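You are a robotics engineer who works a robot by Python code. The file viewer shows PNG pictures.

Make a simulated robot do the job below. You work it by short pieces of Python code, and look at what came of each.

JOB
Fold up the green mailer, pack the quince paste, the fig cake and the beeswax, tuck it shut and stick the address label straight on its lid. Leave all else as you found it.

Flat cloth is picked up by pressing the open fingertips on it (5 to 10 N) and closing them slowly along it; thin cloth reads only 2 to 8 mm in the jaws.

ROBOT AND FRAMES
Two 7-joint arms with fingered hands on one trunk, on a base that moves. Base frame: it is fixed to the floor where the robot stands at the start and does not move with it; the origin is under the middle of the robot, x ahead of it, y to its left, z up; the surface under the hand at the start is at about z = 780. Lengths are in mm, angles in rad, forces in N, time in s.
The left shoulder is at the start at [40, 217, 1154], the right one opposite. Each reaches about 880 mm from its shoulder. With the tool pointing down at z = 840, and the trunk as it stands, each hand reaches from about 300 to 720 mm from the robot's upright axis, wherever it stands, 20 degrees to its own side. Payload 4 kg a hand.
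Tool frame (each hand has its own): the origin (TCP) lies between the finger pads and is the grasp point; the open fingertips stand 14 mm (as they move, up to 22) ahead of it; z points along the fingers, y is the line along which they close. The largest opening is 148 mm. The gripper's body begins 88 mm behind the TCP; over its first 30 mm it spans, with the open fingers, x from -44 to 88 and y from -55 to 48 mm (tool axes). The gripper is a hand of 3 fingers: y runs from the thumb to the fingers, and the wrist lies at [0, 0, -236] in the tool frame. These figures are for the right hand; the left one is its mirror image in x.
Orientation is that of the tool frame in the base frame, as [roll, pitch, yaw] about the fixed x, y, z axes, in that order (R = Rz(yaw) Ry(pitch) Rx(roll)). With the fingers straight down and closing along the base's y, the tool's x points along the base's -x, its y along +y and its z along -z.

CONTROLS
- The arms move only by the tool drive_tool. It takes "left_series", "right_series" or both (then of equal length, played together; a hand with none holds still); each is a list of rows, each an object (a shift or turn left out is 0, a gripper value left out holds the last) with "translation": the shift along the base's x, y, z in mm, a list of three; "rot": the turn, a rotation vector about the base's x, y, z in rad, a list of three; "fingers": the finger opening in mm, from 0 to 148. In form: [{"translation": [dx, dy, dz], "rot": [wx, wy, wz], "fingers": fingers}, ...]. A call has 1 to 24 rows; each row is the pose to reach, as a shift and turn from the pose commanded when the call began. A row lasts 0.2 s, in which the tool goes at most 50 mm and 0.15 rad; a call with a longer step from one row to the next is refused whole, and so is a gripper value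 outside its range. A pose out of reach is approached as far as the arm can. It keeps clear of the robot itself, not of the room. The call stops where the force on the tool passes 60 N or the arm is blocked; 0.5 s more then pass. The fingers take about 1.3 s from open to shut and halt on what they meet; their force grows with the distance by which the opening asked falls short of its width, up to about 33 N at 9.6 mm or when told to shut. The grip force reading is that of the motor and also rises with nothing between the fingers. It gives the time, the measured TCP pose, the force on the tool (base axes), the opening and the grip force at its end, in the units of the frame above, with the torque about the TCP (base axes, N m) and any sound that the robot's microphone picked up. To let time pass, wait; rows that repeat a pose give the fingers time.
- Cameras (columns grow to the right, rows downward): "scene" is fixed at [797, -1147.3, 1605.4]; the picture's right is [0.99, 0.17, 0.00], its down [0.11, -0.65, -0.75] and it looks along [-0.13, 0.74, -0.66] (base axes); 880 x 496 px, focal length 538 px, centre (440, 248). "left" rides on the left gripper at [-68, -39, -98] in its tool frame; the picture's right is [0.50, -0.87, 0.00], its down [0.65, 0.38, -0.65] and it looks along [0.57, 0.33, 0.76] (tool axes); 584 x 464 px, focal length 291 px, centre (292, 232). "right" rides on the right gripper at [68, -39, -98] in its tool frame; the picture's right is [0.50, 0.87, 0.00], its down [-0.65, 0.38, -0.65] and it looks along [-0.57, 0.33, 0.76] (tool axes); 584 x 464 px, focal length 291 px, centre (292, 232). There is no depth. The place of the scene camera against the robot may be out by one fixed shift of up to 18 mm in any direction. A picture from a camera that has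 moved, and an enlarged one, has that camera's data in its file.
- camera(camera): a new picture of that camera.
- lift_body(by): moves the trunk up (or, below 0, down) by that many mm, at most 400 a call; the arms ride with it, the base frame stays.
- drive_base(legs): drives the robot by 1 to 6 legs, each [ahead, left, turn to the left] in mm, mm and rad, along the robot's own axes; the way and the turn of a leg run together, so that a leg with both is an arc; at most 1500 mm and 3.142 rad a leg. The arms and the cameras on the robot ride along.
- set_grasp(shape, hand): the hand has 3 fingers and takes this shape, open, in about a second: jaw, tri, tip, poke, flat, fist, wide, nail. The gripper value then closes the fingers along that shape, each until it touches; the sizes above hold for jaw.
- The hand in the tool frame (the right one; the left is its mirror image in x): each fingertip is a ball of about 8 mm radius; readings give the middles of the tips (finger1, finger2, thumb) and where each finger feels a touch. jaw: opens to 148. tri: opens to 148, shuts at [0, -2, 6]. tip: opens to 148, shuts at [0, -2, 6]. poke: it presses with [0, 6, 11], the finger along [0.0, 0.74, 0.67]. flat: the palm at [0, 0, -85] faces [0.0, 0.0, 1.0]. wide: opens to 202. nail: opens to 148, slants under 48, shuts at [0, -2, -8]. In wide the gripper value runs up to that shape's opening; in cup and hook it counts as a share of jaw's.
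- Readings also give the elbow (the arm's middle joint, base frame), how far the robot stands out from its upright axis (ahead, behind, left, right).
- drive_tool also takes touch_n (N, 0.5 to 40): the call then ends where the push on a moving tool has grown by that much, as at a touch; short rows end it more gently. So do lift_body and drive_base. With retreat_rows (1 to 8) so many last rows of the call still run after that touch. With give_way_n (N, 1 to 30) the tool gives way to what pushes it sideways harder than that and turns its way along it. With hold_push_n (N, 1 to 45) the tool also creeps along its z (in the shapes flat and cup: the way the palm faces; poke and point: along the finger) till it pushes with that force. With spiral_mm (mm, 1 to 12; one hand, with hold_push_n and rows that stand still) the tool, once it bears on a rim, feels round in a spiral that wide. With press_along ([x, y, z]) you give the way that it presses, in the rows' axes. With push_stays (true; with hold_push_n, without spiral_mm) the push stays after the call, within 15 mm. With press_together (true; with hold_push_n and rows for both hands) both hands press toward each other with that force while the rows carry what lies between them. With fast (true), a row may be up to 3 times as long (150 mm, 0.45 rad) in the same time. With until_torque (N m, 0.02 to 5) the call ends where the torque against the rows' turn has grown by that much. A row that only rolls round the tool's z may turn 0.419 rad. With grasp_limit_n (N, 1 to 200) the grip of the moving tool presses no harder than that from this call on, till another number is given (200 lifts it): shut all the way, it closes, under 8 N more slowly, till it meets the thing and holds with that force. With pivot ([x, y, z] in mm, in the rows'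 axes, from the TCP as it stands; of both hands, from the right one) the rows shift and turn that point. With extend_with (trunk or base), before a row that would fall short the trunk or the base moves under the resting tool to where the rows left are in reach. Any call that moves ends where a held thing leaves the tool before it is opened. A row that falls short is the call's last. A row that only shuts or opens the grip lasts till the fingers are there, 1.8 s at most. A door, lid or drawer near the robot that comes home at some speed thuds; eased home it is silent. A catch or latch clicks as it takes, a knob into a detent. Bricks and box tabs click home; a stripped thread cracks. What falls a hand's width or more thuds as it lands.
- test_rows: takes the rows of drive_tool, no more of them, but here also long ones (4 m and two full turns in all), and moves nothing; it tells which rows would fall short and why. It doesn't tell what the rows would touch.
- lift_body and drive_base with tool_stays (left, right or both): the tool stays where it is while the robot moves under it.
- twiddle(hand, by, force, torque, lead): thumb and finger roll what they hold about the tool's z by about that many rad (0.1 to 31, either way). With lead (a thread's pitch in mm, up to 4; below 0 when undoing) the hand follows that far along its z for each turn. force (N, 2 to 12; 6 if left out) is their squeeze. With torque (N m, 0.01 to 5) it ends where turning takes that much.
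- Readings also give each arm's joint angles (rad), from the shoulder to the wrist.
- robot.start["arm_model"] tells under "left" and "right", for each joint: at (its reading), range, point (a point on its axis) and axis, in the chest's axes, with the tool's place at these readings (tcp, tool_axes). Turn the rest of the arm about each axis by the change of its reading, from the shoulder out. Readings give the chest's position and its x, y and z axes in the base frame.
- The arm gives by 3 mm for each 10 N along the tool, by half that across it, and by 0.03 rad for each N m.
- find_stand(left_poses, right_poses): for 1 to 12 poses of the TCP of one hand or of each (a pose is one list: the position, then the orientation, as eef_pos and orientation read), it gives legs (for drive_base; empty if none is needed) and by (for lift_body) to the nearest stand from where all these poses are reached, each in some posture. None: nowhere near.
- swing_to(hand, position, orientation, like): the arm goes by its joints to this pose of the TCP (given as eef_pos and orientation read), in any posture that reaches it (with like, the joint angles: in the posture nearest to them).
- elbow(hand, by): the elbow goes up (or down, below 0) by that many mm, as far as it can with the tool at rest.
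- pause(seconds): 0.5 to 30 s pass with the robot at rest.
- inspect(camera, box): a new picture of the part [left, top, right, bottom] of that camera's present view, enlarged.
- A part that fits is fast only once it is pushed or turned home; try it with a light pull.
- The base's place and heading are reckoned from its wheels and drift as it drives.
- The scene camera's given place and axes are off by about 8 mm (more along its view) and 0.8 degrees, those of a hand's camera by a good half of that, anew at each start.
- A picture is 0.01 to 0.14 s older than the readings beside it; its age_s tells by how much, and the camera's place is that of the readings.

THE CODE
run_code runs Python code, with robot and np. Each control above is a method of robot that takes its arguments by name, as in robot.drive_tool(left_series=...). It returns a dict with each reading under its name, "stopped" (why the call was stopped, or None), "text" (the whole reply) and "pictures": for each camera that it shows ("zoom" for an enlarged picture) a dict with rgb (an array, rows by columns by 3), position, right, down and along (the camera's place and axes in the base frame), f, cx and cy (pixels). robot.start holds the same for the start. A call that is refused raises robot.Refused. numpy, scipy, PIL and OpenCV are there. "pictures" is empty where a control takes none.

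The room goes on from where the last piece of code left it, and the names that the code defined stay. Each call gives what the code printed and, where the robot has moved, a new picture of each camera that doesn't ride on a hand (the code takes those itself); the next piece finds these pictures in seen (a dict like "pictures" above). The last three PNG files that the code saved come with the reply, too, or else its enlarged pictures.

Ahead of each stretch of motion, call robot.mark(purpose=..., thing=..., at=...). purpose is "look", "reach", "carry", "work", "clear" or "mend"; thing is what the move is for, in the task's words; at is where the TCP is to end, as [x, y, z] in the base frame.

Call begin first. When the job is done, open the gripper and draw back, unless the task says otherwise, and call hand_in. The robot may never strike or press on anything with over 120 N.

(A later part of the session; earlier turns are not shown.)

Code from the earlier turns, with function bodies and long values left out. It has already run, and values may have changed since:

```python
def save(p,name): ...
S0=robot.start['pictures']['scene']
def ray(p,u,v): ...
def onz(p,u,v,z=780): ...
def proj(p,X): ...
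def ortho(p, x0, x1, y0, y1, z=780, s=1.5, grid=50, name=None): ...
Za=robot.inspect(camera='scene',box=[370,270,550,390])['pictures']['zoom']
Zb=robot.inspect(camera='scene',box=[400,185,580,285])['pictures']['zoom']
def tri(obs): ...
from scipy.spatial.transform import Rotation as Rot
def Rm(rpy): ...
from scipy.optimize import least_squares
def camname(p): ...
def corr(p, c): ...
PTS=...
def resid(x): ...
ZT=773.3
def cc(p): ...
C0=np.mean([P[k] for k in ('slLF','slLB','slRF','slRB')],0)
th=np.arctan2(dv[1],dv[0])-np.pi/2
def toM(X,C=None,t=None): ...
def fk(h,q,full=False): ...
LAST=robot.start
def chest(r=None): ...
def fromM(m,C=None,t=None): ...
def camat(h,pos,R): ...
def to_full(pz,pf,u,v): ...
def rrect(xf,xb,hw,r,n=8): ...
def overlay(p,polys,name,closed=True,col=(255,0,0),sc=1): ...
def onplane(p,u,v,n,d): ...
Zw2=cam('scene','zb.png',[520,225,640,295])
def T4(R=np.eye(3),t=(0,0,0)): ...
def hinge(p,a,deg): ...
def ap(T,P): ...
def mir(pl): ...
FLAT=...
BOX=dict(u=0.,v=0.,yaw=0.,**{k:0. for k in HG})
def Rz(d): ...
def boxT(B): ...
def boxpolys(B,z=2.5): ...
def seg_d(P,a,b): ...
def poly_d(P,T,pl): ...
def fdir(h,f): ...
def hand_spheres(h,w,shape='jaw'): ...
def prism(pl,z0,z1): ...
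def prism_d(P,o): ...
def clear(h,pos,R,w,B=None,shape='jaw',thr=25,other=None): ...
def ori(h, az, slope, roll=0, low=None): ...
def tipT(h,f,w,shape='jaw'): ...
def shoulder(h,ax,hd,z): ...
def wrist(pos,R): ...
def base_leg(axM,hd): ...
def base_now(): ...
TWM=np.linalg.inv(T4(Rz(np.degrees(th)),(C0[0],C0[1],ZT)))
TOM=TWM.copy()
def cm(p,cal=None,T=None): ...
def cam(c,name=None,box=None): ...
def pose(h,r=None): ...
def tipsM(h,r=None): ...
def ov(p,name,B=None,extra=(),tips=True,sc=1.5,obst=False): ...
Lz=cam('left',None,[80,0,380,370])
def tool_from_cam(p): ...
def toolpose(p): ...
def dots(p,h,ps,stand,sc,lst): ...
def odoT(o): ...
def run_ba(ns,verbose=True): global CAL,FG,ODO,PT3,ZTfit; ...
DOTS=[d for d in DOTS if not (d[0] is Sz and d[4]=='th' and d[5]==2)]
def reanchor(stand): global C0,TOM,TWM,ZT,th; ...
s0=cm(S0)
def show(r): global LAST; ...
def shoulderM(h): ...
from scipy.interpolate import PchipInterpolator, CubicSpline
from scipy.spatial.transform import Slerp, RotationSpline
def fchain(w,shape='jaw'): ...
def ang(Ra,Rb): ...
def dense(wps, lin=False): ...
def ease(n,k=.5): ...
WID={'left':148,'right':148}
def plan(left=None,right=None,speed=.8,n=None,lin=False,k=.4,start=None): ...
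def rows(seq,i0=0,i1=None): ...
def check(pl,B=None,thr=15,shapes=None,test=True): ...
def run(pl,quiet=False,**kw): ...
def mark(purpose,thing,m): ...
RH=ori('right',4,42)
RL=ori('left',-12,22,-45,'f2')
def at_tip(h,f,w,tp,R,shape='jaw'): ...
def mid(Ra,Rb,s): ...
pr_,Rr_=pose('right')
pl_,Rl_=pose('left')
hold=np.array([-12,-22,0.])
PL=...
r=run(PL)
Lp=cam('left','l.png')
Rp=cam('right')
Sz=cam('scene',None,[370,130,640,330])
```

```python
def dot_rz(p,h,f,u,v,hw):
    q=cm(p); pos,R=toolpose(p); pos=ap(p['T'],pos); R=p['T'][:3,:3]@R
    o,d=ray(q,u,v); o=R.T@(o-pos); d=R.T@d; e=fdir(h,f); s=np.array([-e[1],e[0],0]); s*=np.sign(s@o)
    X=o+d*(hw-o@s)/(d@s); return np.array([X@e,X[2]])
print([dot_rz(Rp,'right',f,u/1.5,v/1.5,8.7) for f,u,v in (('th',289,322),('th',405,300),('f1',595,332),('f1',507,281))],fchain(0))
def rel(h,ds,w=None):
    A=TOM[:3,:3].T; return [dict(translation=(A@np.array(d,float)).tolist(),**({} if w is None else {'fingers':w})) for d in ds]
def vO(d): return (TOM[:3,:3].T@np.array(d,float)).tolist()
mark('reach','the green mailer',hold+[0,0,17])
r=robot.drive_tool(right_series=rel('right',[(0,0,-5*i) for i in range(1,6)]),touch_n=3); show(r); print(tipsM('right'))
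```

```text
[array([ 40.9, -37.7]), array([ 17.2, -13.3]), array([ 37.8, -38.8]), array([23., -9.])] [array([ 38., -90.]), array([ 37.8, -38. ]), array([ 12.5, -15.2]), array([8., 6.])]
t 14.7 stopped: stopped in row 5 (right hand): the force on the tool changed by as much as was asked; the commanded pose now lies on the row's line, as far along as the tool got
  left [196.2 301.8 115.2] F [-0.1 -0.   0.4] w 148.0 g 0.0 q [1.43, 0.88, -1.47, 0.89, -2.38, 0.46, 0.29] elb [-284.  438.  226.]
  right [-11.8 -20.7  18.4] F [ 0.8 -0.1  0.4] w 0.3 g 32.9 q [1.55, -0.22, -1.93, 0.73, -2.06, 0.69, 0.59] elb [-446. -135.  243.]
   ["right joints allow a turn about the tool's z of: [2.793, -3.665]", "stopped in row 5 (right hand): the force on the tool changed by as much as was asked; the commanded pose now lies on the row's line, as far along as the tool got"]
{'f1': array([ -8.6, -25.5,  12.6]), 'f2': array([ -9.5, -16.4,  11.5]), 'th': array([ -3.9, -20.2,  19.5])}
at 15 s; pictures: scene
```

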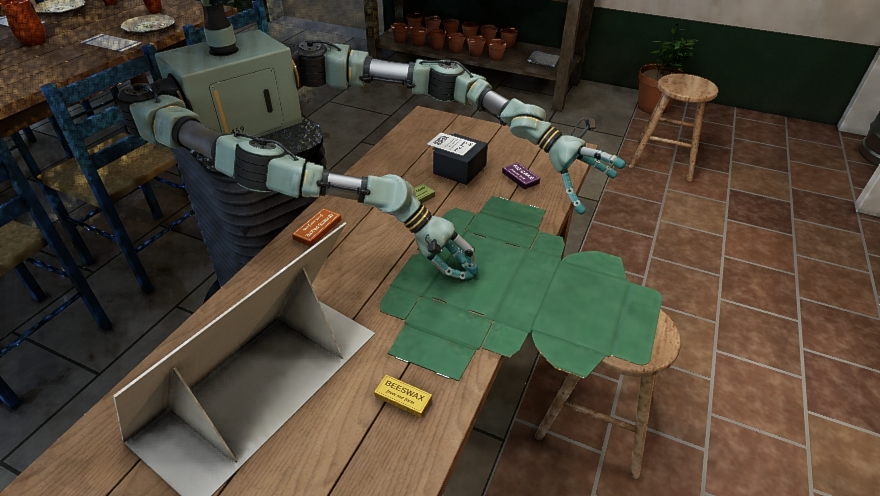

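```python
mark('work','the green mailer',hold+[-44,42,16])
d=np.array([-44,42,0.])
r=robot.drive_tool(right_series=rel('right',[(0,0,0)]*3+[d*s for s in ease(7,.8)]),hold_push_n=10,press_along=[0,0,-1],push_stays=True); show(r); print(tipsM('right'))
BOX.update(u=-44,v=42)
Sz=cam('scene',None,[350,160,680,400]); ov(Sz,'zb.png',BOX,obst=True)
Lp=cam('left'); ov(Lp,'l.png',BOX,obst=True)
```

```text
t 17.3 stopped: None
  left [196.6 303.6 116.4] F [-0.2 -1.  -0.5] w 148.0 g 0.0 q [1.43, 0.88, -1.47, 0.89, -2.37, 0.46, 0.29] elb [-284.  438.  226.]
  right [-56.2  18.1  16.9] F [ 3.9 -3.3 10.6] w 0.3 g 32.4 q [1.61, -0.17, -1.98, 1.07, -2.38, 0.81, 0.99] elb [-450. -152.  262.]
   ['right_still pressing with: 10', "right joints allow a turn about the tool's z of: [2.443, -4.363]"]
{'f1': array([-53.4,  13.1,  11.1]), 'f2': array([-53.6,  23. ,  11.3]), 'th': array([-48.2,  18.6,  18. ])}
at 17 s; pictures: scene, zb.png, l.png
```

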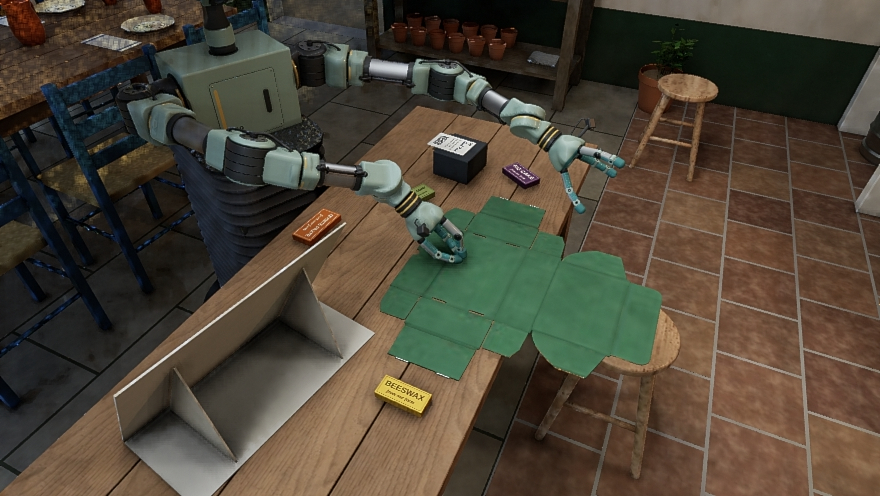

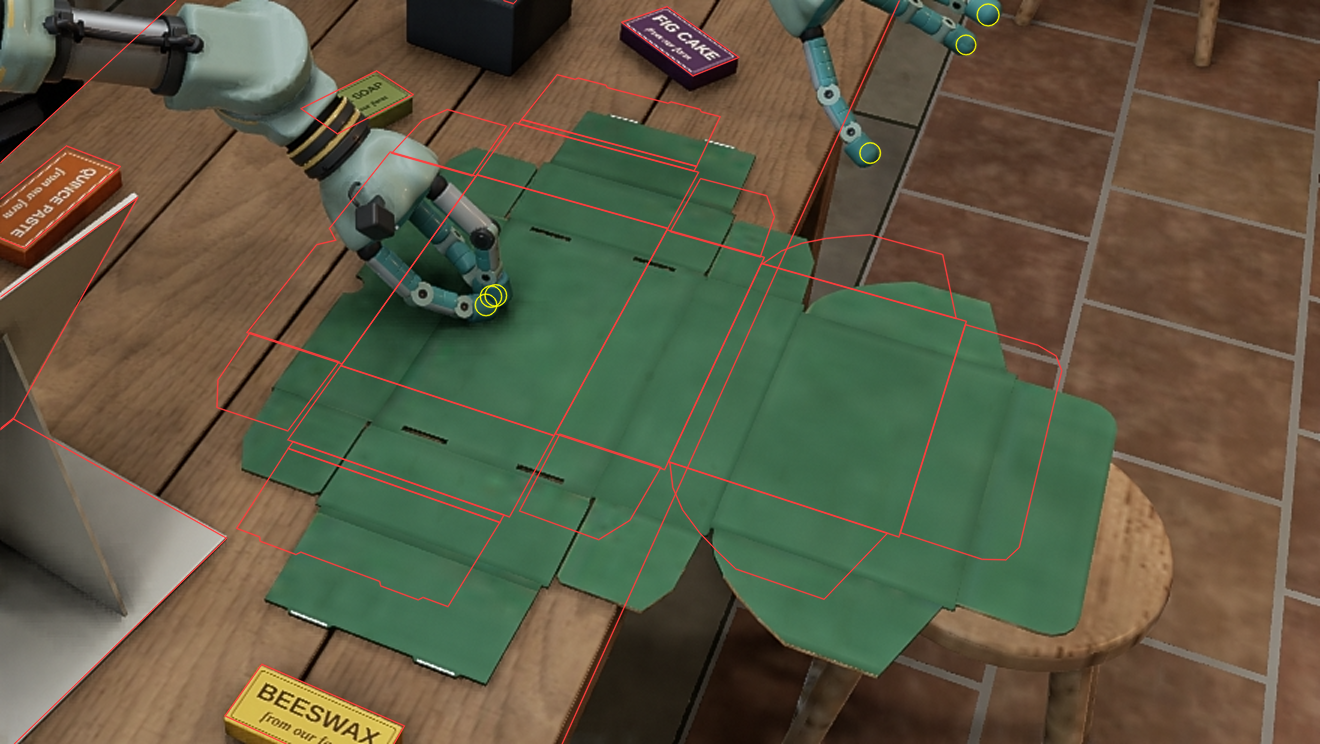

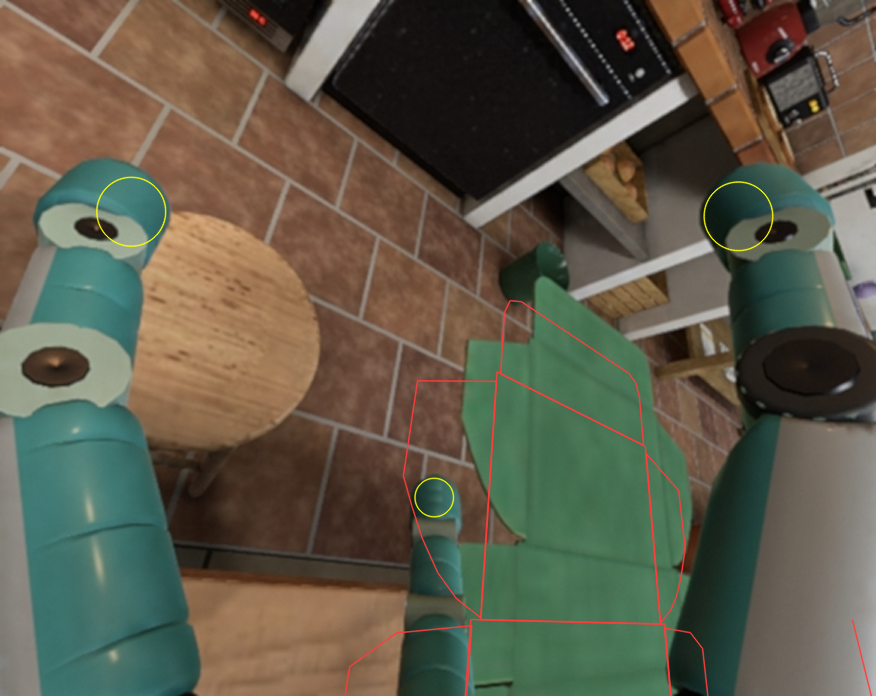

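```python
BOX.update(u=0,v=0)
print(LAST['text'])
def fchain(w,shape='jaw'):
    s=w/148; r=8+w/2; tip=np.array([r,6.])
    da=np.radians(-30+39*s**.8); j3=tip-21.7*np.array([np.sin(da),np.cos(da)]); b=np.array([38,-90.])
    L1,L2=52,34.; d=j3-b; D=min(np.linalg.norm(d),L1+L2-.01); a=(L1**2-L2**2+D**2)/(2*D); hh=np.sqrt(max(L1**2-a*a,0)); e=d/np.linalg.norm(d)
    return [b,b+a*e+hh*np.array([e[1],-e[0]]),j3,tip]
print(fchain(0),fchain(148))
S=shoulder('left',(-741,131),-33,262); print(S)
def lidpt(B,r_,v,n): return ap(boxT(B)['lid'],[82+r_,v,n])
def hookpose(B,r_,v,R,gap=0):
    best=None
    for n in np.arange(-60,0,1.):
        pos=at_tip('left','f2',148,lidpt(B,r_,v,n),R)
        P,Rr,N=hand_spheres('left',148); P=P@R.T+pos; m=np.char.startswith(N,'f2'); T=boxT(B)
        Q=(P[m]-T['wL'][:3,3])@T['wL'][:3,:3]
        d=(poly_d(P[m],T['wL'],FLAT['wL'])-Rr[m]).min()
        if best is None or True:
            if d>=gap: best=(n,pos)
    return best
HK=[(0,115,155,(-14,20,-50)),(15,118,148,(-19,15,-62)),(30,122,146,(-25,10,-75)),(45,128,146,(-31,8,-85)),(60,138,148,(-37,8,-90)),(75,150,150,(-41,10,-90)),(90,160,150,(-43,12,-90)),(105,165,150,(-43,14,-90)),(120,165,150,(-43,16,-90))]
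for ph,r_,v,o in HK:
    B=dict(BOX,bw=ph); R=ori('left',*o,'f2')
    out=[]
    for n in (-12,-18,-24,-30,-36):
        pos=at_tip('left','f2',148,lidpt(B,r_,v,n),R); out.append((n,[(d,k) for d,p_,k in clear('left',pos,R,148,B,thr=12)]))
    pos=at_tip('left','f2',148,lidpt(B,r_,v,-24),R)
    print(ph,'reach',round(np.linalg.norm(wrist(pos,R)-S)),wrist(pos,R),out)
```

```text
time_s: 17.3
left_eef_pos: [1020.7, 6.6, 895.6]
left_orientation: [-1.969, 0.241, -2.128]
left_wrist_force: [-0.4, -0.9, -0.5]
left_ft_torque: [0.0, -0.01, -0.05]
left_width: 148.0
left_grip_force: 0.0
left_shape: jaw
left_fingertips: [[-70.9, 40.5, 6.0], [70.2, 41.2, 5.6], [0.1, -81.5, 5.5]]
left_joint angles: [1.431, 0.876, -1.466, 0.892, -2.372, 0.463, 0.291]
left_elbow: [589.0, 257.1, 1005.0]
right_eef_pos: [704.6, -206.6, 796.1]
right_orientation: [-2.297, -0.003, -1.756]
right_wrist_force: [2.9, -4.2, 10.6]
right_still pressing with: 10
right_ft_torque: [-0.03, -0.06, -0.03]
right_width: 0.3
right_grip_force: 32.4
right_shape: jaw
right_fingertips: [[5.2, 2.7, 5.6], [-4.7, 2.2, 5.8], [0.1, -6.2, 5.2]]
right_joint angles: [1.614, -0.169, -1.984, 1.072, -2.375, 0.805, 0.995]
right_elbow: [280.9, -272.5, 1041.4]
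right joints allow a turn about the tool's z of: [2.443, -4.363]
trunk travel left (down, up): [-209.0, 297.0]
robot x, y, heading: [57.1, 75.7, -0.684]
stands out: [839.0, 276.0, 646.0, 278.0]
chest position: [61.4, 75.2, 1039.2]
chest axes: [[0.7718, -0.6358, -0.0045], [0.6358, 0.7718, -0.0019], [0.0047, -0.0014, 1.0]]
[array([ 38., -90.]), array([ 41.5, -38.1]), array([ 18.8, -12.8]), array([8., 6.])] [array([ 38., -90.]), array([ 68.5, -47.9]), array([ 78.6, -15.4]), array([82.,  6.])]
[-589.3  291.2  262. ]
0 reach 618 [  9.  266.6 108.3] [(-12, [(-2, 'wL'), (-1, 'eBL')]), (-18, [(-6, 'eBL'), (3, 'wL')]), (-24, [(-10, 'eBL'), (9, 'table'), (9, 'wL')]), (-30, [(-12, 'eBL'), (5, 'table')]), (-36, [(-13, 'eBL'), (1, 'table'), (10, 'table'), (12, 'eBL')])]
15 reach 623 [ 14.6 289.3 107.2] [(-12, [(-6, 'wL'), (7, 'eBL')]), (-18, [(-2, 'wL'), (3, 'eBL')]), (-24, [(-1, 'eBL'), (3, 'wL')]), (-30, [(-3, 'eBL'), (7, 'wL')]), (-36, [(-4, 'eBL')])]
30 reach 631 [ 21.2 316.9 103.3] [(-12, [(-10, 'wL')]), (-18, [(-4, 'wL')]), (-24, [(-1, 'wL'), (10, 'eBL')]), (-30, [(4, 'wL'), (9, 'eBL')]), (-36, [(9, 'eBL'), (9, 'wL')])]
45 reach 636 [ 28.1 338.9 114.7] [(-12, [(-10, 'wL')]), (-18, [(-10, 'wL')]), (-24, [(-5, 'wL')]), (-30, [(0, 'wL')]), (-36, [(5, 'wL')])]
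60 reach 635 [ 31.  357.7 141.9] [(-12, [(-10, 'wL')]), (-18, [(-11, 'wL')]), (-24, [(-8, 'wL')]), (-30, [(-3, 'wL')]), (-36, [(1, 'wL')])]
75 reach 619 [ 19.4 368.2 181.8] [(-12, [(-10, 'wL')]), (-18, [(-11, 'wL')]), (-24, [(-9, 'wL')]), (-30, [(-6, 'wL')]), (-36, [(-1, 'wL')])]
90 reach 587 [ -9.7 371.4 211.8] [(-12, [(-10, 'wL')]), (-18, [(-10, 'wL')]), (-24, [(-7, 'wL')]), (-30, [(-4, 'wL')]), (-36, [(2, 'wL')])]
105 reach 544 [-51.9 370.1 226. ] [(-12, [(-10, 'wL')]), (-18, [(-10, 'wL')]), (-24, [(-5, 'wL')]), (-30, [(0, 'wL')]), (-36, [(5, 'wL')])]
120 reach 504 [-92.6 368.6 223.8] [(-12, [(-11, 'wL')]), (-18, [(-5, 'wL')]), (-24, [(0, 'wL')]), (-30, [(5, 'wL')]), (-36, [(11, 'wL')])]
at 17 s; pictures: none, as the robot has not moved
```

```python
def base_leg(axM,hd):
    x0_,y0_,h0=LAST['robot x, y, heading']; Ti=np.linalg.inv(TOM); tgt=ap(Ti,[axM[0],axM[1],0])[:2]
    dth=np.arctan2(Ti[1,0],Ti[0,0])+np.radians(hd)-h0
    d=Rz(-np.degrees(h0))[:2,:2]@(tgt-[x0_,y0_])
    V=np.eye(2) if abs(dth)<1e-4 else np.array([[np.sin(dth),-(1-np.cos(dth))],[1-np.cos(dth),np.sin(dth)]])/dth
    a=np.linalg.solve(V,d); return [float(a[0]),float(a[1]),float(dth)]
def base_now():
    x0_,y0_,h0=LAST['robot x, y, heading']; return ap(TOM,[x0_,y0_,0])[:2],np.degrees(h0+np.arctan2(TOM[1,0],TOM[0,0]))
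print(base_now())
mark('mend','the green mailer',(-65,-52,30))
r=robot.drive_tool(right_series=rel('right',[(0,0,8),(0,0,16)])); show(r)
leg=base_leg((-742,158),-33.5); print(leg)
r=robot.drive_base(legs=[leg]); show(r); print(base_now(),shoulderM('left'),shoulderM('right'))
Lp=cam('left'); ov(Lp,'l.png',BOX,obst=True,sc=2)
Sz=cam('scene',None,[390,140,650,320]); ov(Sz,'zb.png',BOX)
```

```text
(array([-753.7,  129.7]), np.float64(-24.717653842641607))
t 18.8 stopped: None
  left [197.1 303.8 116.2] F [ 0.1  0.3 -0.3] w 148.0 g 0.0 q [1.43, 0.88, -1.47, 0.9, -2.38, 0.46, 0.29] elb [-284.  438.  226.]
  right [-57.5  19.6  28.6] F [ 0.6  0.6 -0.1] w 0.3 g 33.3 q [1.64, -0.17, -1.97, 1.09, -2.34, 0.82, 0.97] elb [-450. -152.  275.]
   ["right joints allow a turn about the tool's z of: [2.618, -4.363]"]
[-3.521001242097097, 30.391360148775718, -0.15328085649577605]
t 20.3 stopped: None
  left [223.6 189.7 115. ] F [-0.9 -0.5 -0.1] w 148.0 g 0.0 q [1.43, 0.88, -1.47, 0.9, -2.38, 0.46, 0.29] elb [-235.  397.  226.]
  right [-69.3 -53.   28. ] F [ 1.3 -0.9  0.7] w 0.3 g 32.8 q [1.64, -0.17, -1.97, 1.09, -2.34, 0.82, 0.97] elb [-482. -165.  270.]
   ['the trunk leant on something, up to 20 N']
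(array([-740.4,  161.5]), np.float64(-33.4839081081432)) [-588.4  320.4  259. ] [-827.2  -41.   260.2]
at 20 s; pictures: scene, l.png, zb.png
```

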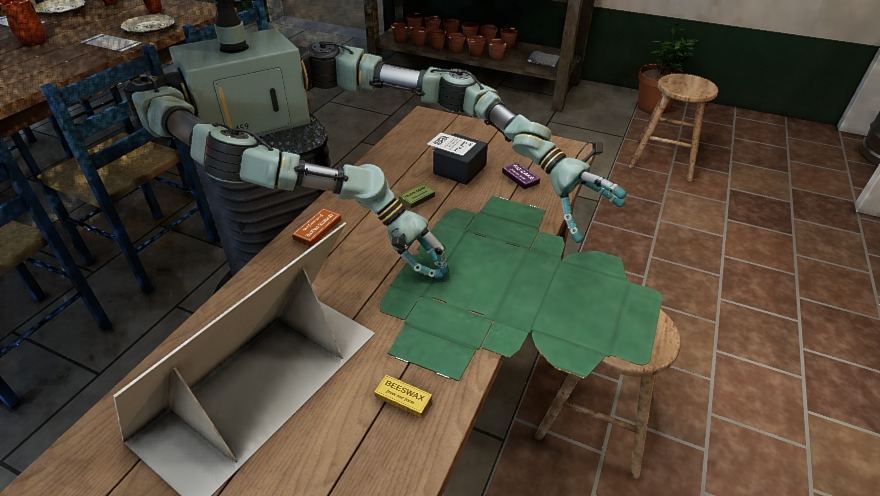

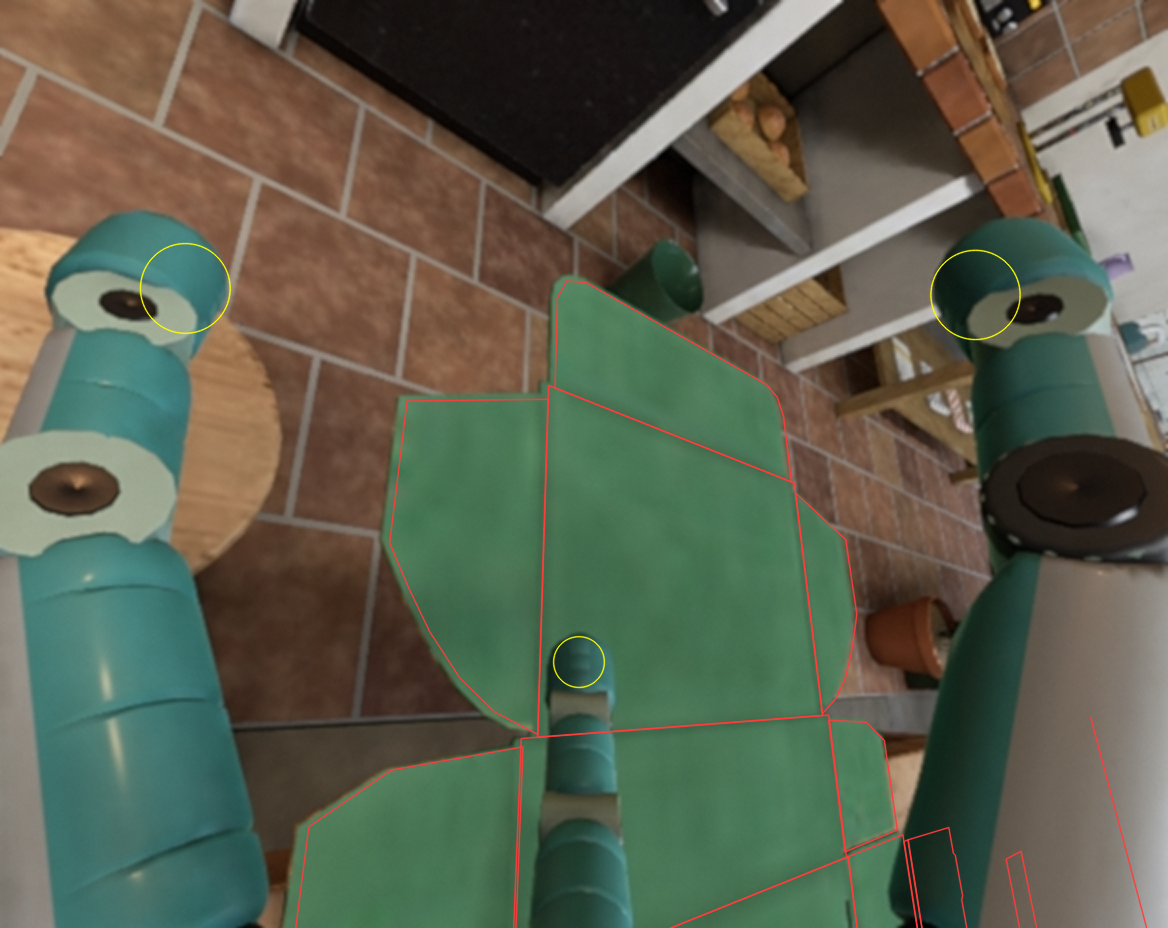

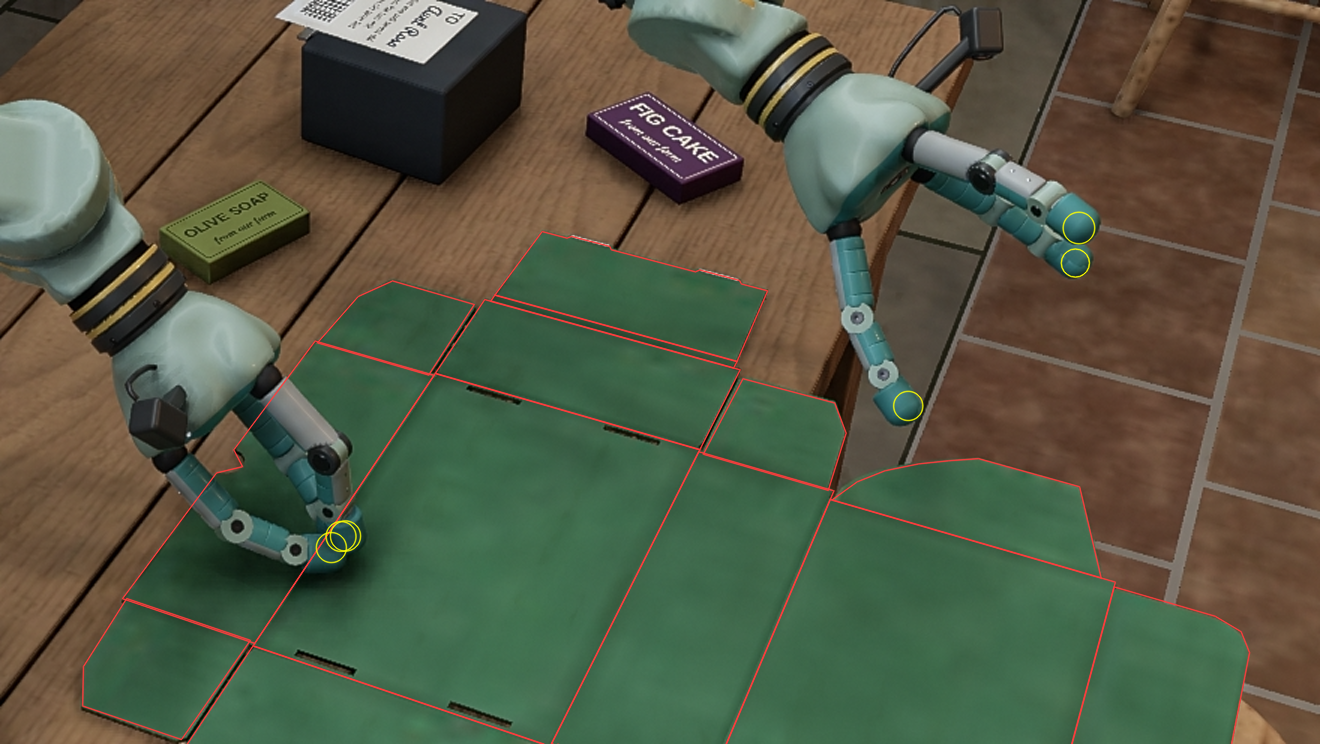

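```python
mark('mend','the table edge',(-78,-53,28))
leg=base_leg((-749.5,161.5),-33.5); print(leg)
r=robot.drive_base(legs=[leg]); show(r); print(base_now(),shoulderM('left'),shoulderM('right'))
Lp=cam('left'); ov(Lp,'l.png',BOX,obst=True,sc=2)
Sz=cam('scene',None,[390,140,650,320]); ov(Sz,'zb.png',BOX)
```

```text
[-7.590380692668633, -5.011354250912387, -0.00028085649577613836]
t 21.8 stopped: None
  left [214.9 189.7 117. ] F [-0.2  0.6 -0.1] w 148.0 g 0.1 q [1.43, 0.88, -1.47, 0.89, -2.37, 0.46, 0.29] elb [-242.  397.  228.]
  right [-78.2 -52.7  27.1] F [-0.4 -0.1  0. ] w 0.3 g 33.0 q [1.64, -0.17, -1.97, 1.09, -2.34, 0.82, 0.97] elb [-494. -166.  271.]
(array([-754. ,  156.7]), np.float64(-33.54120388765628)) [-597.3  318.2  258.8] [-836.1  -43.2  259.9]
at 22 s; pictures: scene, l.png, zb.png
```

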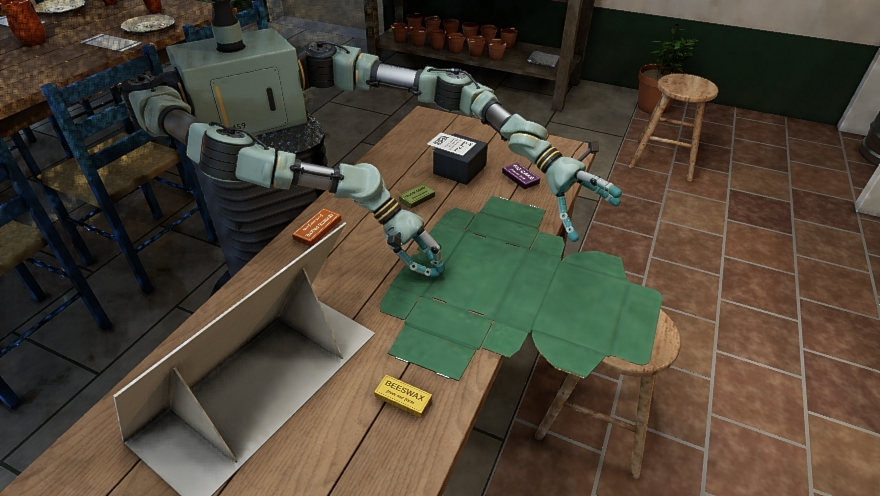

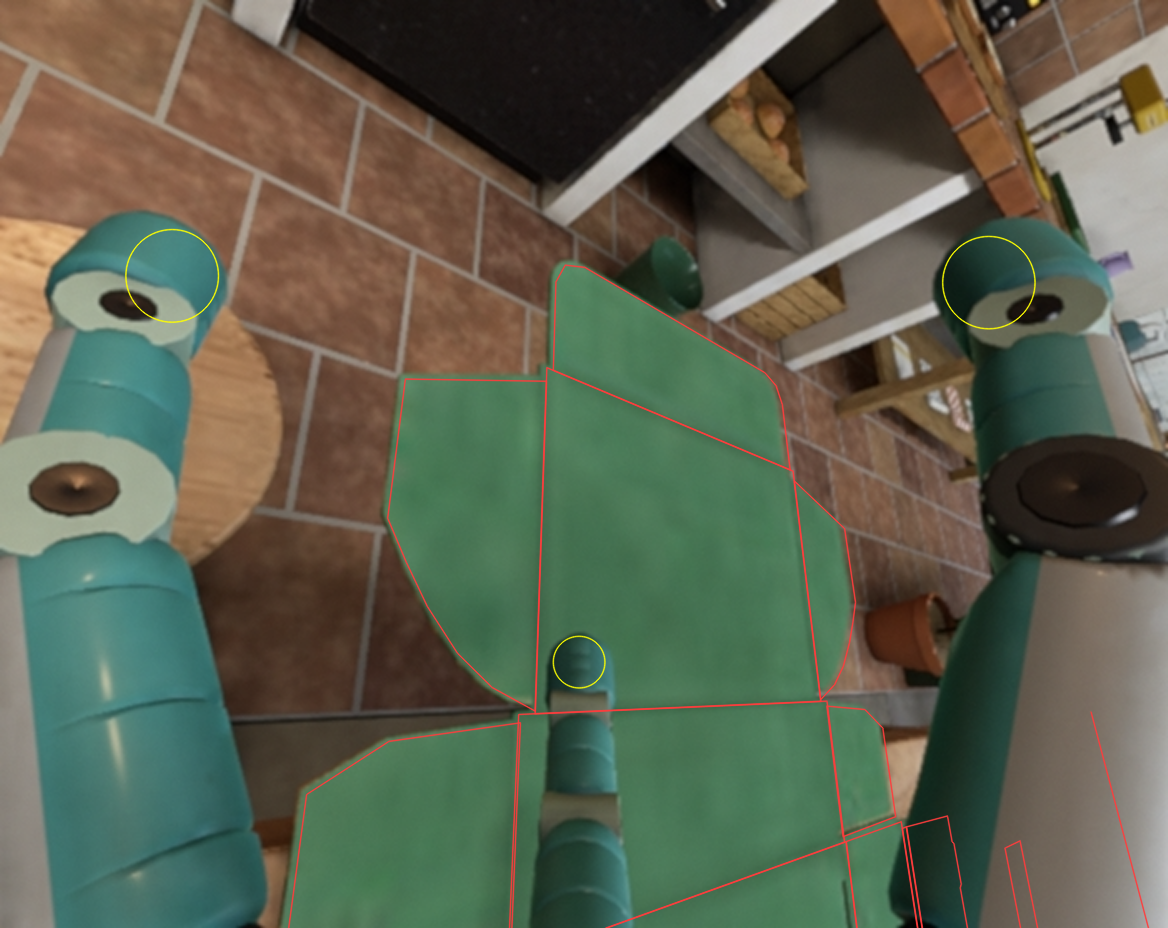

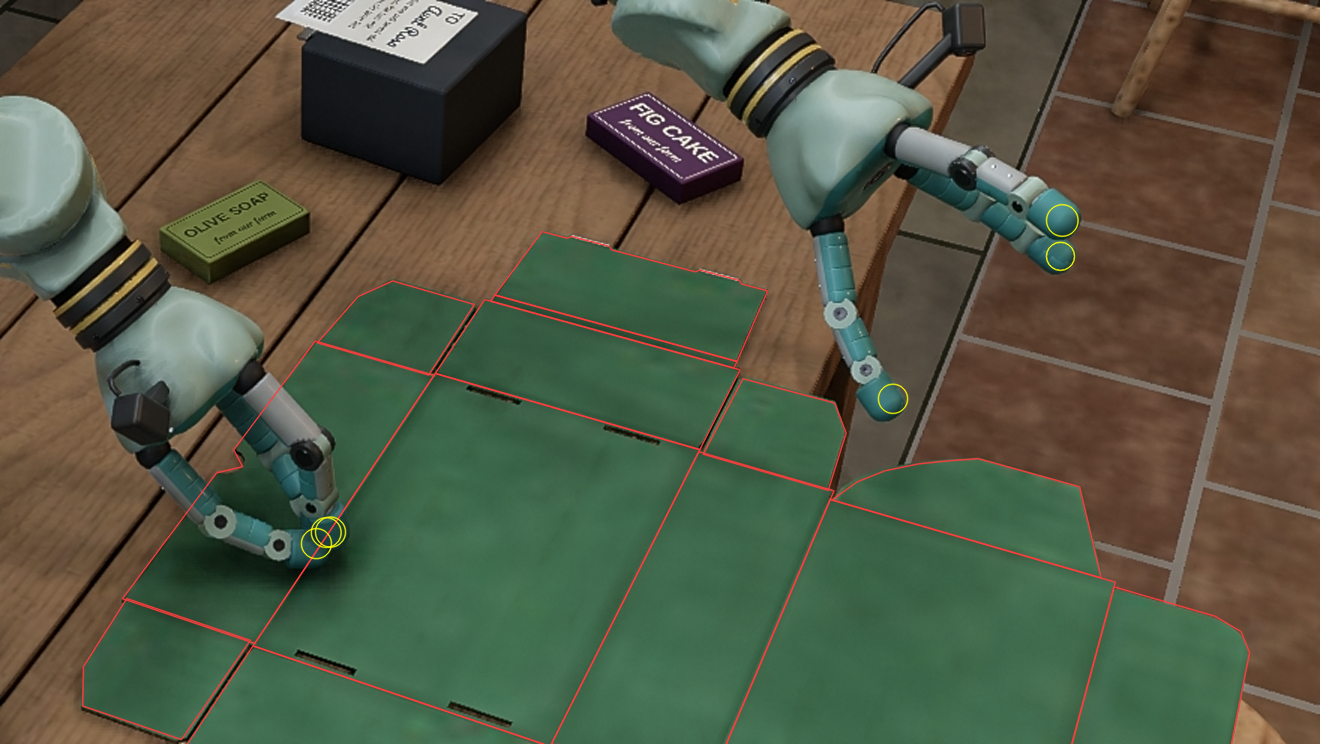

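```python
RH=ori('right',2,35)
HK=[(0,126,160,-15,(-13,19,-50)),(15,125,154,-20,(-18,14,-62)),(30,126,151,-25,(-23,9,-75)),(45,130,150,-28,(-28,7,-85)),(60,138,150,-31,(-34,7,-90)),(75,150,150,-34,(-40,10,-90)),(90,160,150,-34,(-43,12,-90)),(105,165,150,-30,(-43,14,-90)),(120,165,150,-25,(-43,16,-90))]
HW=[]
for ph,r_,v,n,o in HK:
    B=dict(BOX,bw=ph); R=ori('left',*o,'f2'); pos=at_tip('left','f2',148,lidpt(B,r_,v,n),R); HW.append((pos,R))
    print(ph,round(np.linalg.norm(wrist(pos,R)-shoulderM('left'))),clear('left',pos,R,148,B,thr=20))
R0h=HW[0][1]
PL=plan(left=[(at_tip('left','f2',148,(196,196,40),R0h),R0h),(at_tip('left','f2',148,(203,198,-13),R0h),R0h)],right=[((-45,-20,32),RH),((-20,5,24),RH)],speed=.4)
check(PL,BOX)
P2=plan(left=PL['left'][-1:]+HW,n=24); check(P2,None)
```

```text
0 632 [(0, 'f2', 'wL'), (3, 'f2', 'eBL')]
15 632 [(0, 'f2', 'wL'), (7, 'f2', 'eBL')]
30 636 [(1, 'f2', 'wL'), (13, 'f2', 'eBL')]
45 637 [(-1, 'f2', 'wL')]
60 636 [(-3, 'f2', 'wL')]
75 629 [(-4, 'f2', 'wL')]
90 602 [(0, 'f2', 'wL')]
105 555 [(0, 'f2', 'wL')]
120 509 [(1, 'f2', 'wL')]
rows 7
left reach max 625 []
right reach max 632 [((5, 7), ('f1tip', 'base')), ((5, 7), ('f2tip', 'base')), ((8, 7), ('f1tip', 'table')), ((8, 7), ('f2tip', 'table')), ((9, 0), ('f1tip', 'fw')), ((9, 0), ('f2tip', 'fw')), ((13, 1), ('f2', 'fw'))]
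every row is in reach
rows 24
left reach max 638 []
every row is in reach
at 22 s; pictures: scene
```

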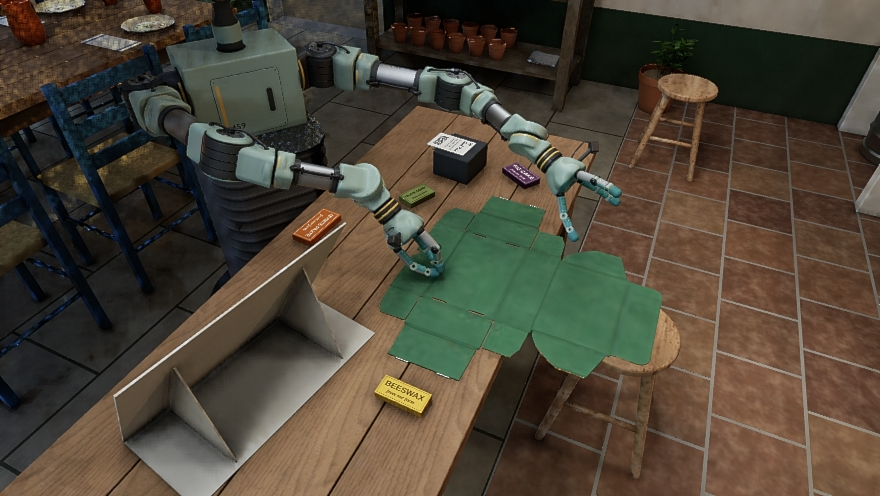

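```python
mark('reach','the lid of the green mailer',PL['left'][-1][0])
r=run(PL)
r=robot.drive_tool(right_series=rel('right',[(0,0,-3),(0,0,-6),(0,0,-7),(0,0,-7),(0,0,-7)]),hold_push_n=18,press_along=[0,0,-1],push_stays=True); show(r)
print(tipsM('left'),tipsM('right'))
Lp=cam('left'); ov(Lp,'l.png',BOX,obst=True,sc=2)
Sz=cam('scene',None,[390,110,650,320]); ov(Sz,'zb.png',BOX)
```

```text
t 24.5 stopped: None
  left [227.7 255.7  37.6] F [ 0.3  0.1 -0.1] w 148.0 g 0.0 q [1.16, 0.86, -1.2, 0.76, -2.75, 0.32, 0.67] elb [-251.  401.  167.]
  right [-19.9   4.4  24.9] F [ 0.5 -0.1  0.6] w 0.3 g 32.7 q [1.5, -0.38, -1.92, 0.66, -2.23, 0.59, 0.74] elb [-474.  -90.  227.]
   ["left joints allow a turn about the tool's z of: [4.014, -3.665]", "right joints allow a turn about the tool's z of: [2.793, -3.84]"]
t 25.7 stopped: None
  left [225.4 255.4  39. ] F [-0.2 -0.4 -0.2] w 148.0 g 0.1 q [1.17, 0.85, -1.2, 0.74, -2.74, 0.31, 0.67] elb [-254.  396.  168.]
  right [-20.9   4.8  15.3] F [-4.1 -1.7 19.2] w 0.3 g 32.6 q [1.46, -0.39, -1.92, 0.62, -2.24, 0.56, 0.73] elb [-480.  -87.  216.]
   ['left_mean force: [-0.19, 0.16, -0.24]', 'right_mean force: [-4.06, 0.15, 20.04]', 'right_still pressing with: 18', "right joints allow a turn about the tool's z of: [2.618, -3.84]"]
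{'f1': array([239.5, 331. ,  10.8]), 'f2': array([200. , 197.6, -12.7]), 'th': array([252.4, 234.7, 113.2])} {'f1': array([-16. ,   0. ,  12.1]), 'f2': array([-16.1,  10.8,  11.9]), 'th': array([-11.2,   5.3,  18.1])}
at 26 s; pictures: scene, l.png, zb.png
```

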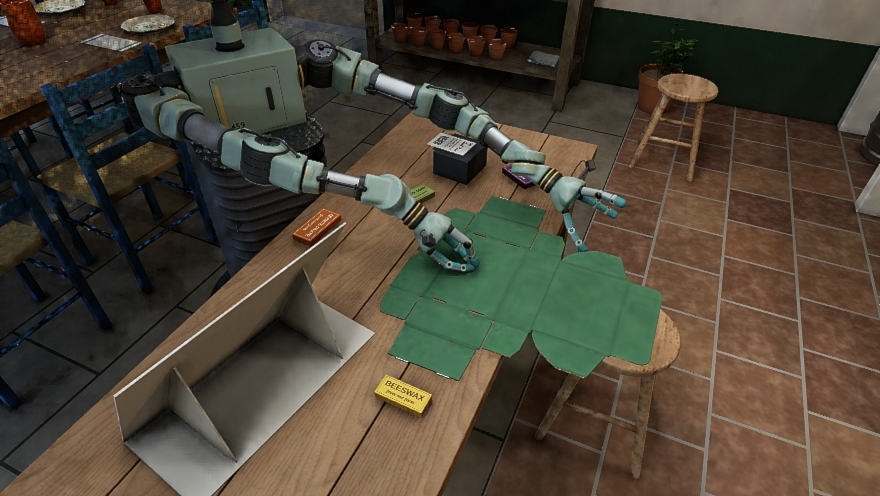

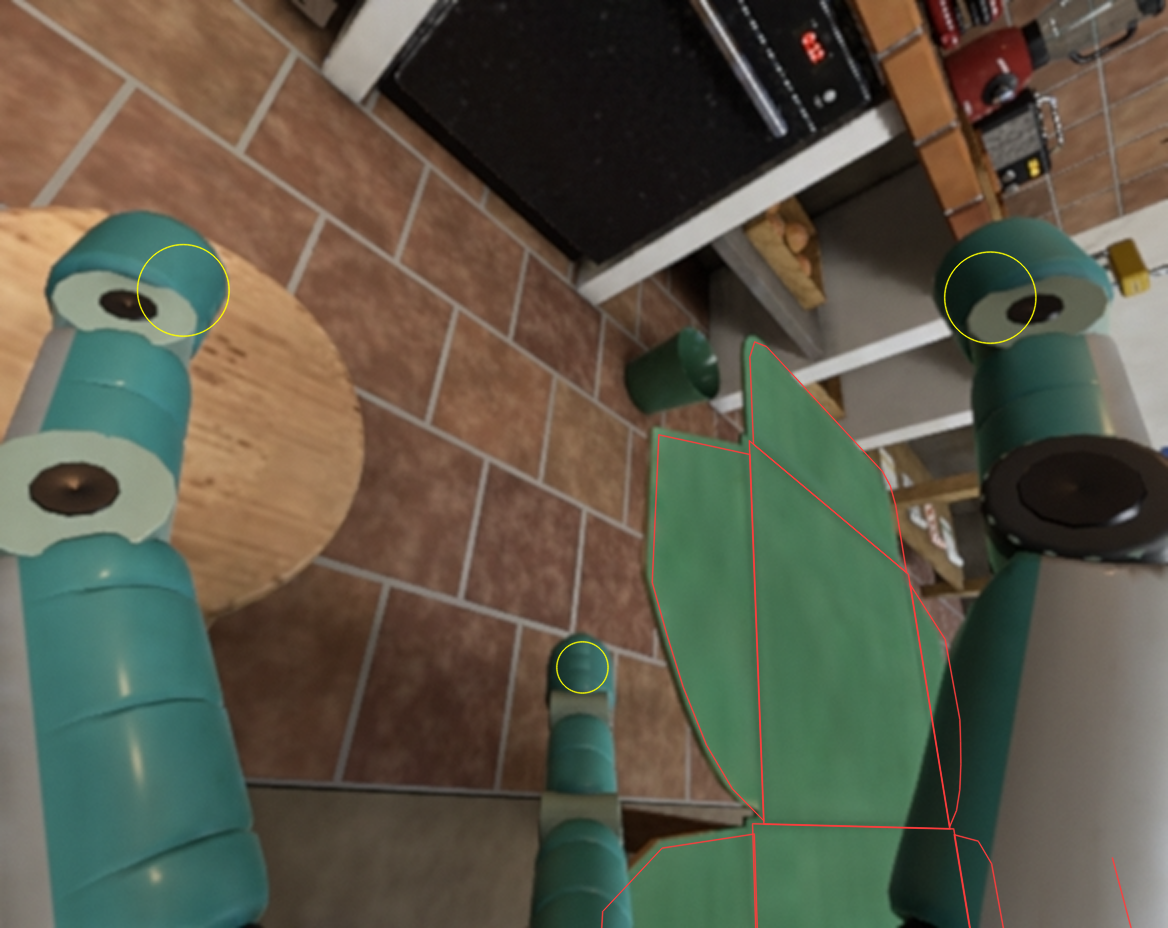

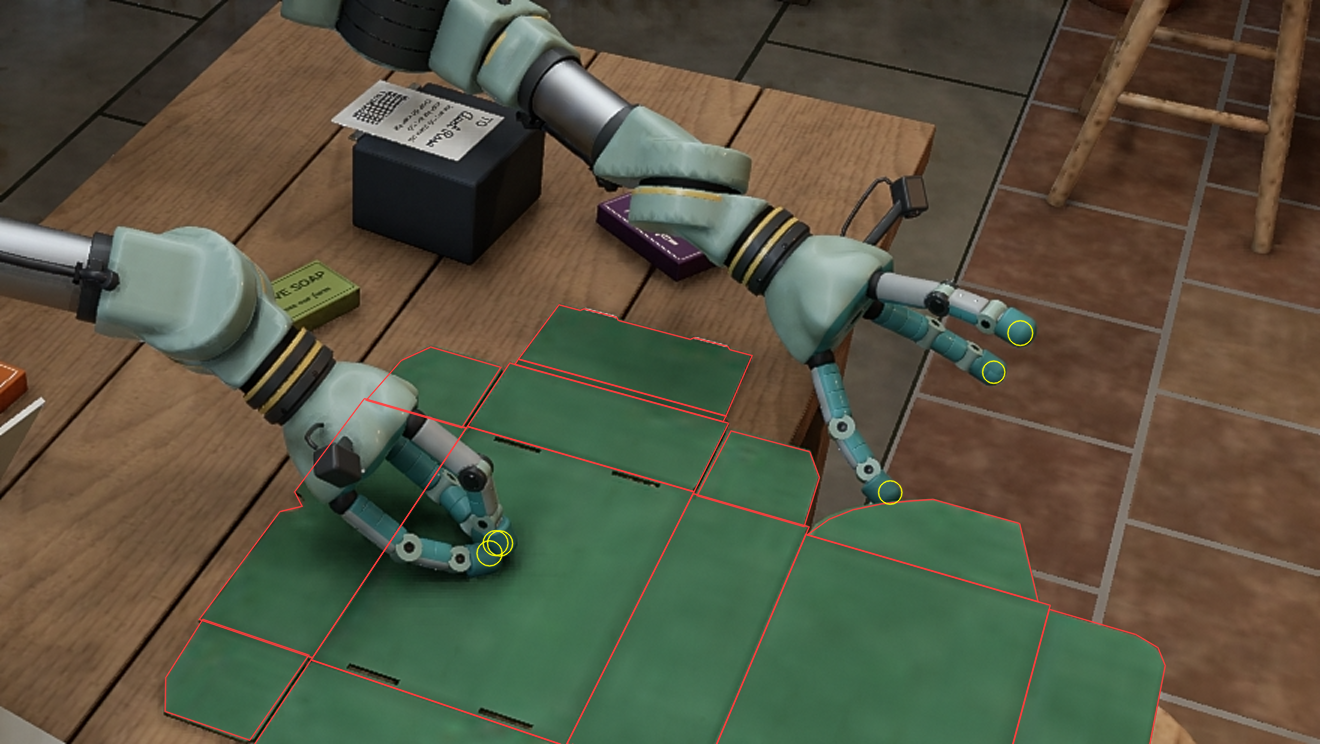

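```python
PL=plan(left=HW[:4],speed=.35,k=.2); check(PL,None)
mark('work','the back wall of the green mailer',HW[3][0])
r=run(PL); print(tipsM('left'))
B=dict(BOX,bw=45)
Lp=cam('left'); ov(Lp,'l.png',B,sc=1.5)
Sz=cam('scene',None,[370,110,700,380]); ov(Sz,'zb.png',B)
```

```text
rows 15
left reach max 640 []
every row is in reach
t 29.3 stopped: None
  left [230.6 227.1  80.4] F [ 0.7  1.7 -3.3] w 147.6 g 0.2 q [1.33, 0.81, -1.73, 0.52, -2.18, -0.33, 1.36] elb [-245.  375.  189.]
  right [-20.1   4.5  14.5] F [-1.5 -0.4 18.2] w 0.3 g 33.1 q [1.47, -0.39, -1.92, 0.62, -2.24, 0.56, 0.73] elb [-475.  -86.  217.]
   ['left_touch: [-, [77.7, 38.8, 5.7], -]', 'right_still pressing with: 18', "left joints allow a turn about the tool's z of: [4.712, -1.745]"]
{'f1': array([250.8, 270.5,  13.9]), 'f2': array([199. , 154.8,  71.6]), 'th': array([259.6, 249.9, 153.3])}
at 29 s; pictures: scene, l.png, zb.png
```

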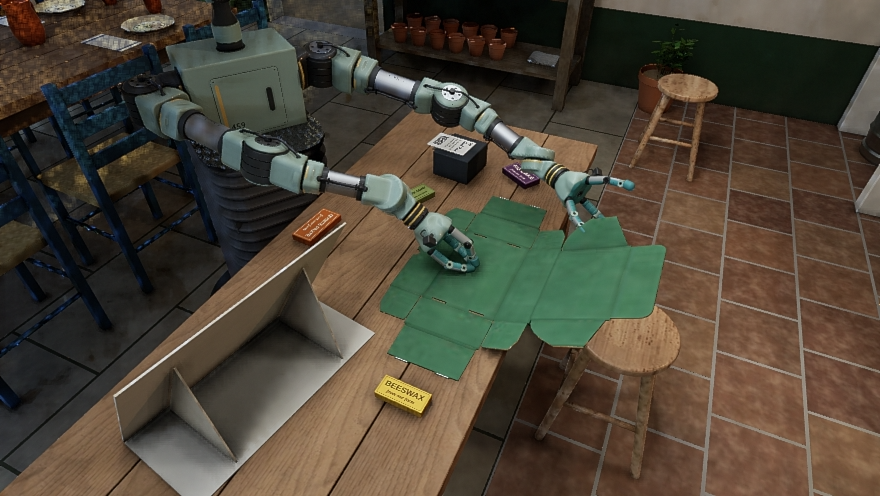

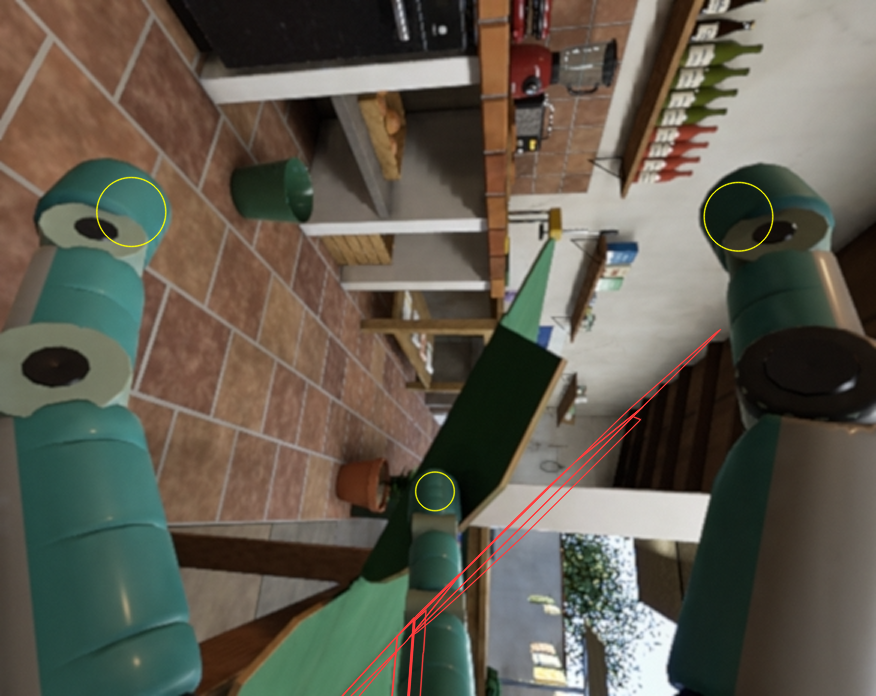

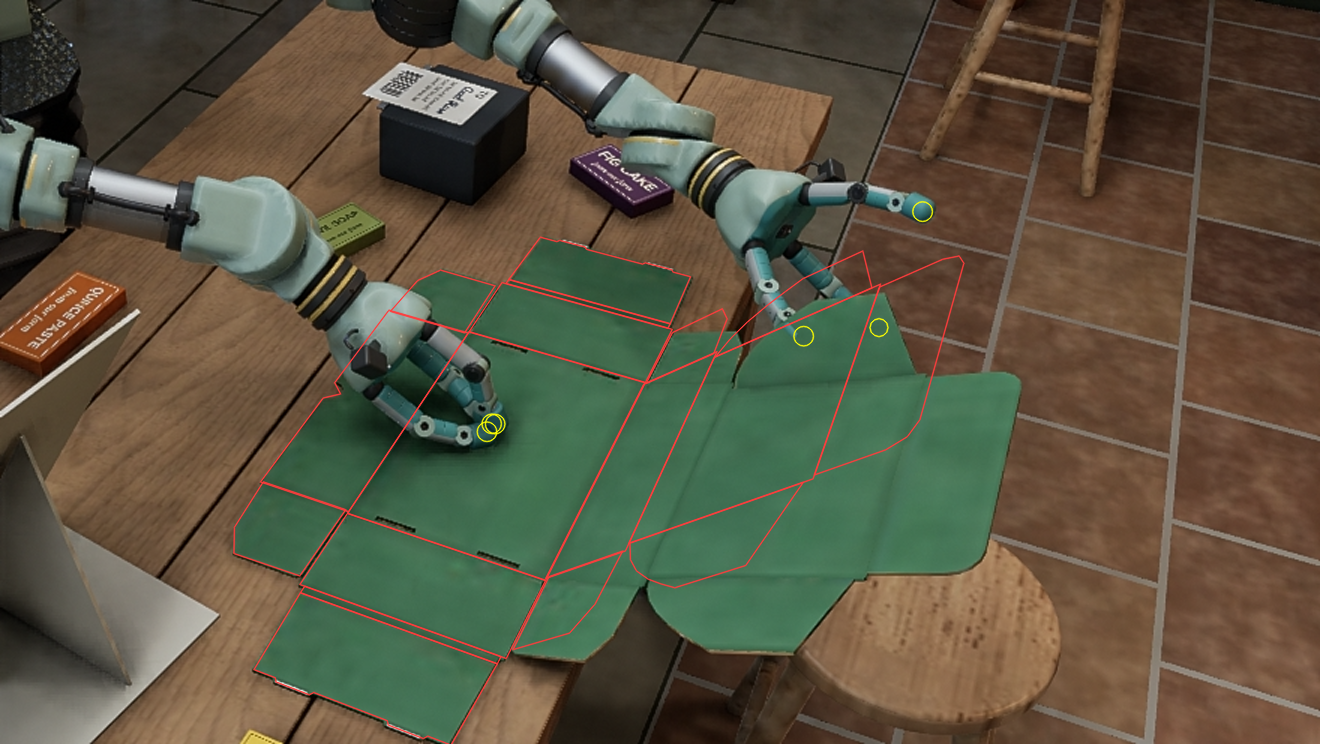

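```python
def fit(B,keys,obs,prior=60):
    # obs: (picture, display scale, panel, (a,b[,z]), (u,v))
    def res(x):
        Bx=dict(B,**dict(zip(keys,x))); T=boxT(Bx); r=[]
        for p,sc,k,ab,uv in obs: r+=list(proj(cm(p),ap(T[k],list(ab)+[2.0]*(3-len(ab))))-np.array(uv)/sc)
        return np.r_[r,(x-[B[k] for k in keys])/prior]
    s=least_squares(res,[B[k] for k in keys],loss='soft_l1',f_scale=2); out=dict(B,**dict(zip(keys,map(float,s.x))))
    print({k:round(out[k],1) for k in keys},'res',np.round(s.fun[:-len(keys)],1)); return out
B1=fit(dict(BOX,bw=15,wL=40),['bw','lid','wL','wR'],[(Sz,1.5,'bw',(161,-120),(641,588)),(Sz,1.5,'lid',(317.5,-114),(866,580)),(Sz,1.5,'lid',(317.5,114),(925,374)),(Sz,1.5,'wL',(286,184),(886,293)),(Sz,1.5,'wR',(286,-184),(792,654)),(Sz,1.5,'wR',(229,-184),(705,651)),(Sz,1.5,'eBR',(141.5,-198),(584,661)),(Sz,1.5,'eBL',(141.5,198),(727,331)),(Lp,1.5,'wL',(286,184),(565,360)),(Lp,1.5,'wL',(229,184),(503,484)),(Lp,1.5,'wL',(162,114),(363,580))])
ov(Sz,'zb.png',B1); ov(Lp,'l.png',B1)
print(LAST['left_ft_torque'])
T=boxT(B1); p,R=pose('left'); X=p+R@np.array([77.7,38.8,5.7]); print('touch',X, ap(np.linalg.inv(T['wL']),X), ap(np.linalg.inv(T['wL']),tipsM('left')['f2']))
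```

```text
{'bw': 22.7, 'lid': 1.1, 'wL': 38.2, 'wR': -0.4} res [ 2.9 -5.   0.4 -0.5 -0.1  1.4 -0.6  0.4  2.7 -0.3  4.4 -1.   0.7 -2.6
  4.3 -0.8 -2.6  1.2 -0.4  5.4 -1.4  3.8]
[0.2, -0.15, -0.05]
touch [194.5 148.   76.5] [215.2 156.   -0.2] [217.3 157.4  -9.3]
at 29 s; pictures: zb.png, l.png
```

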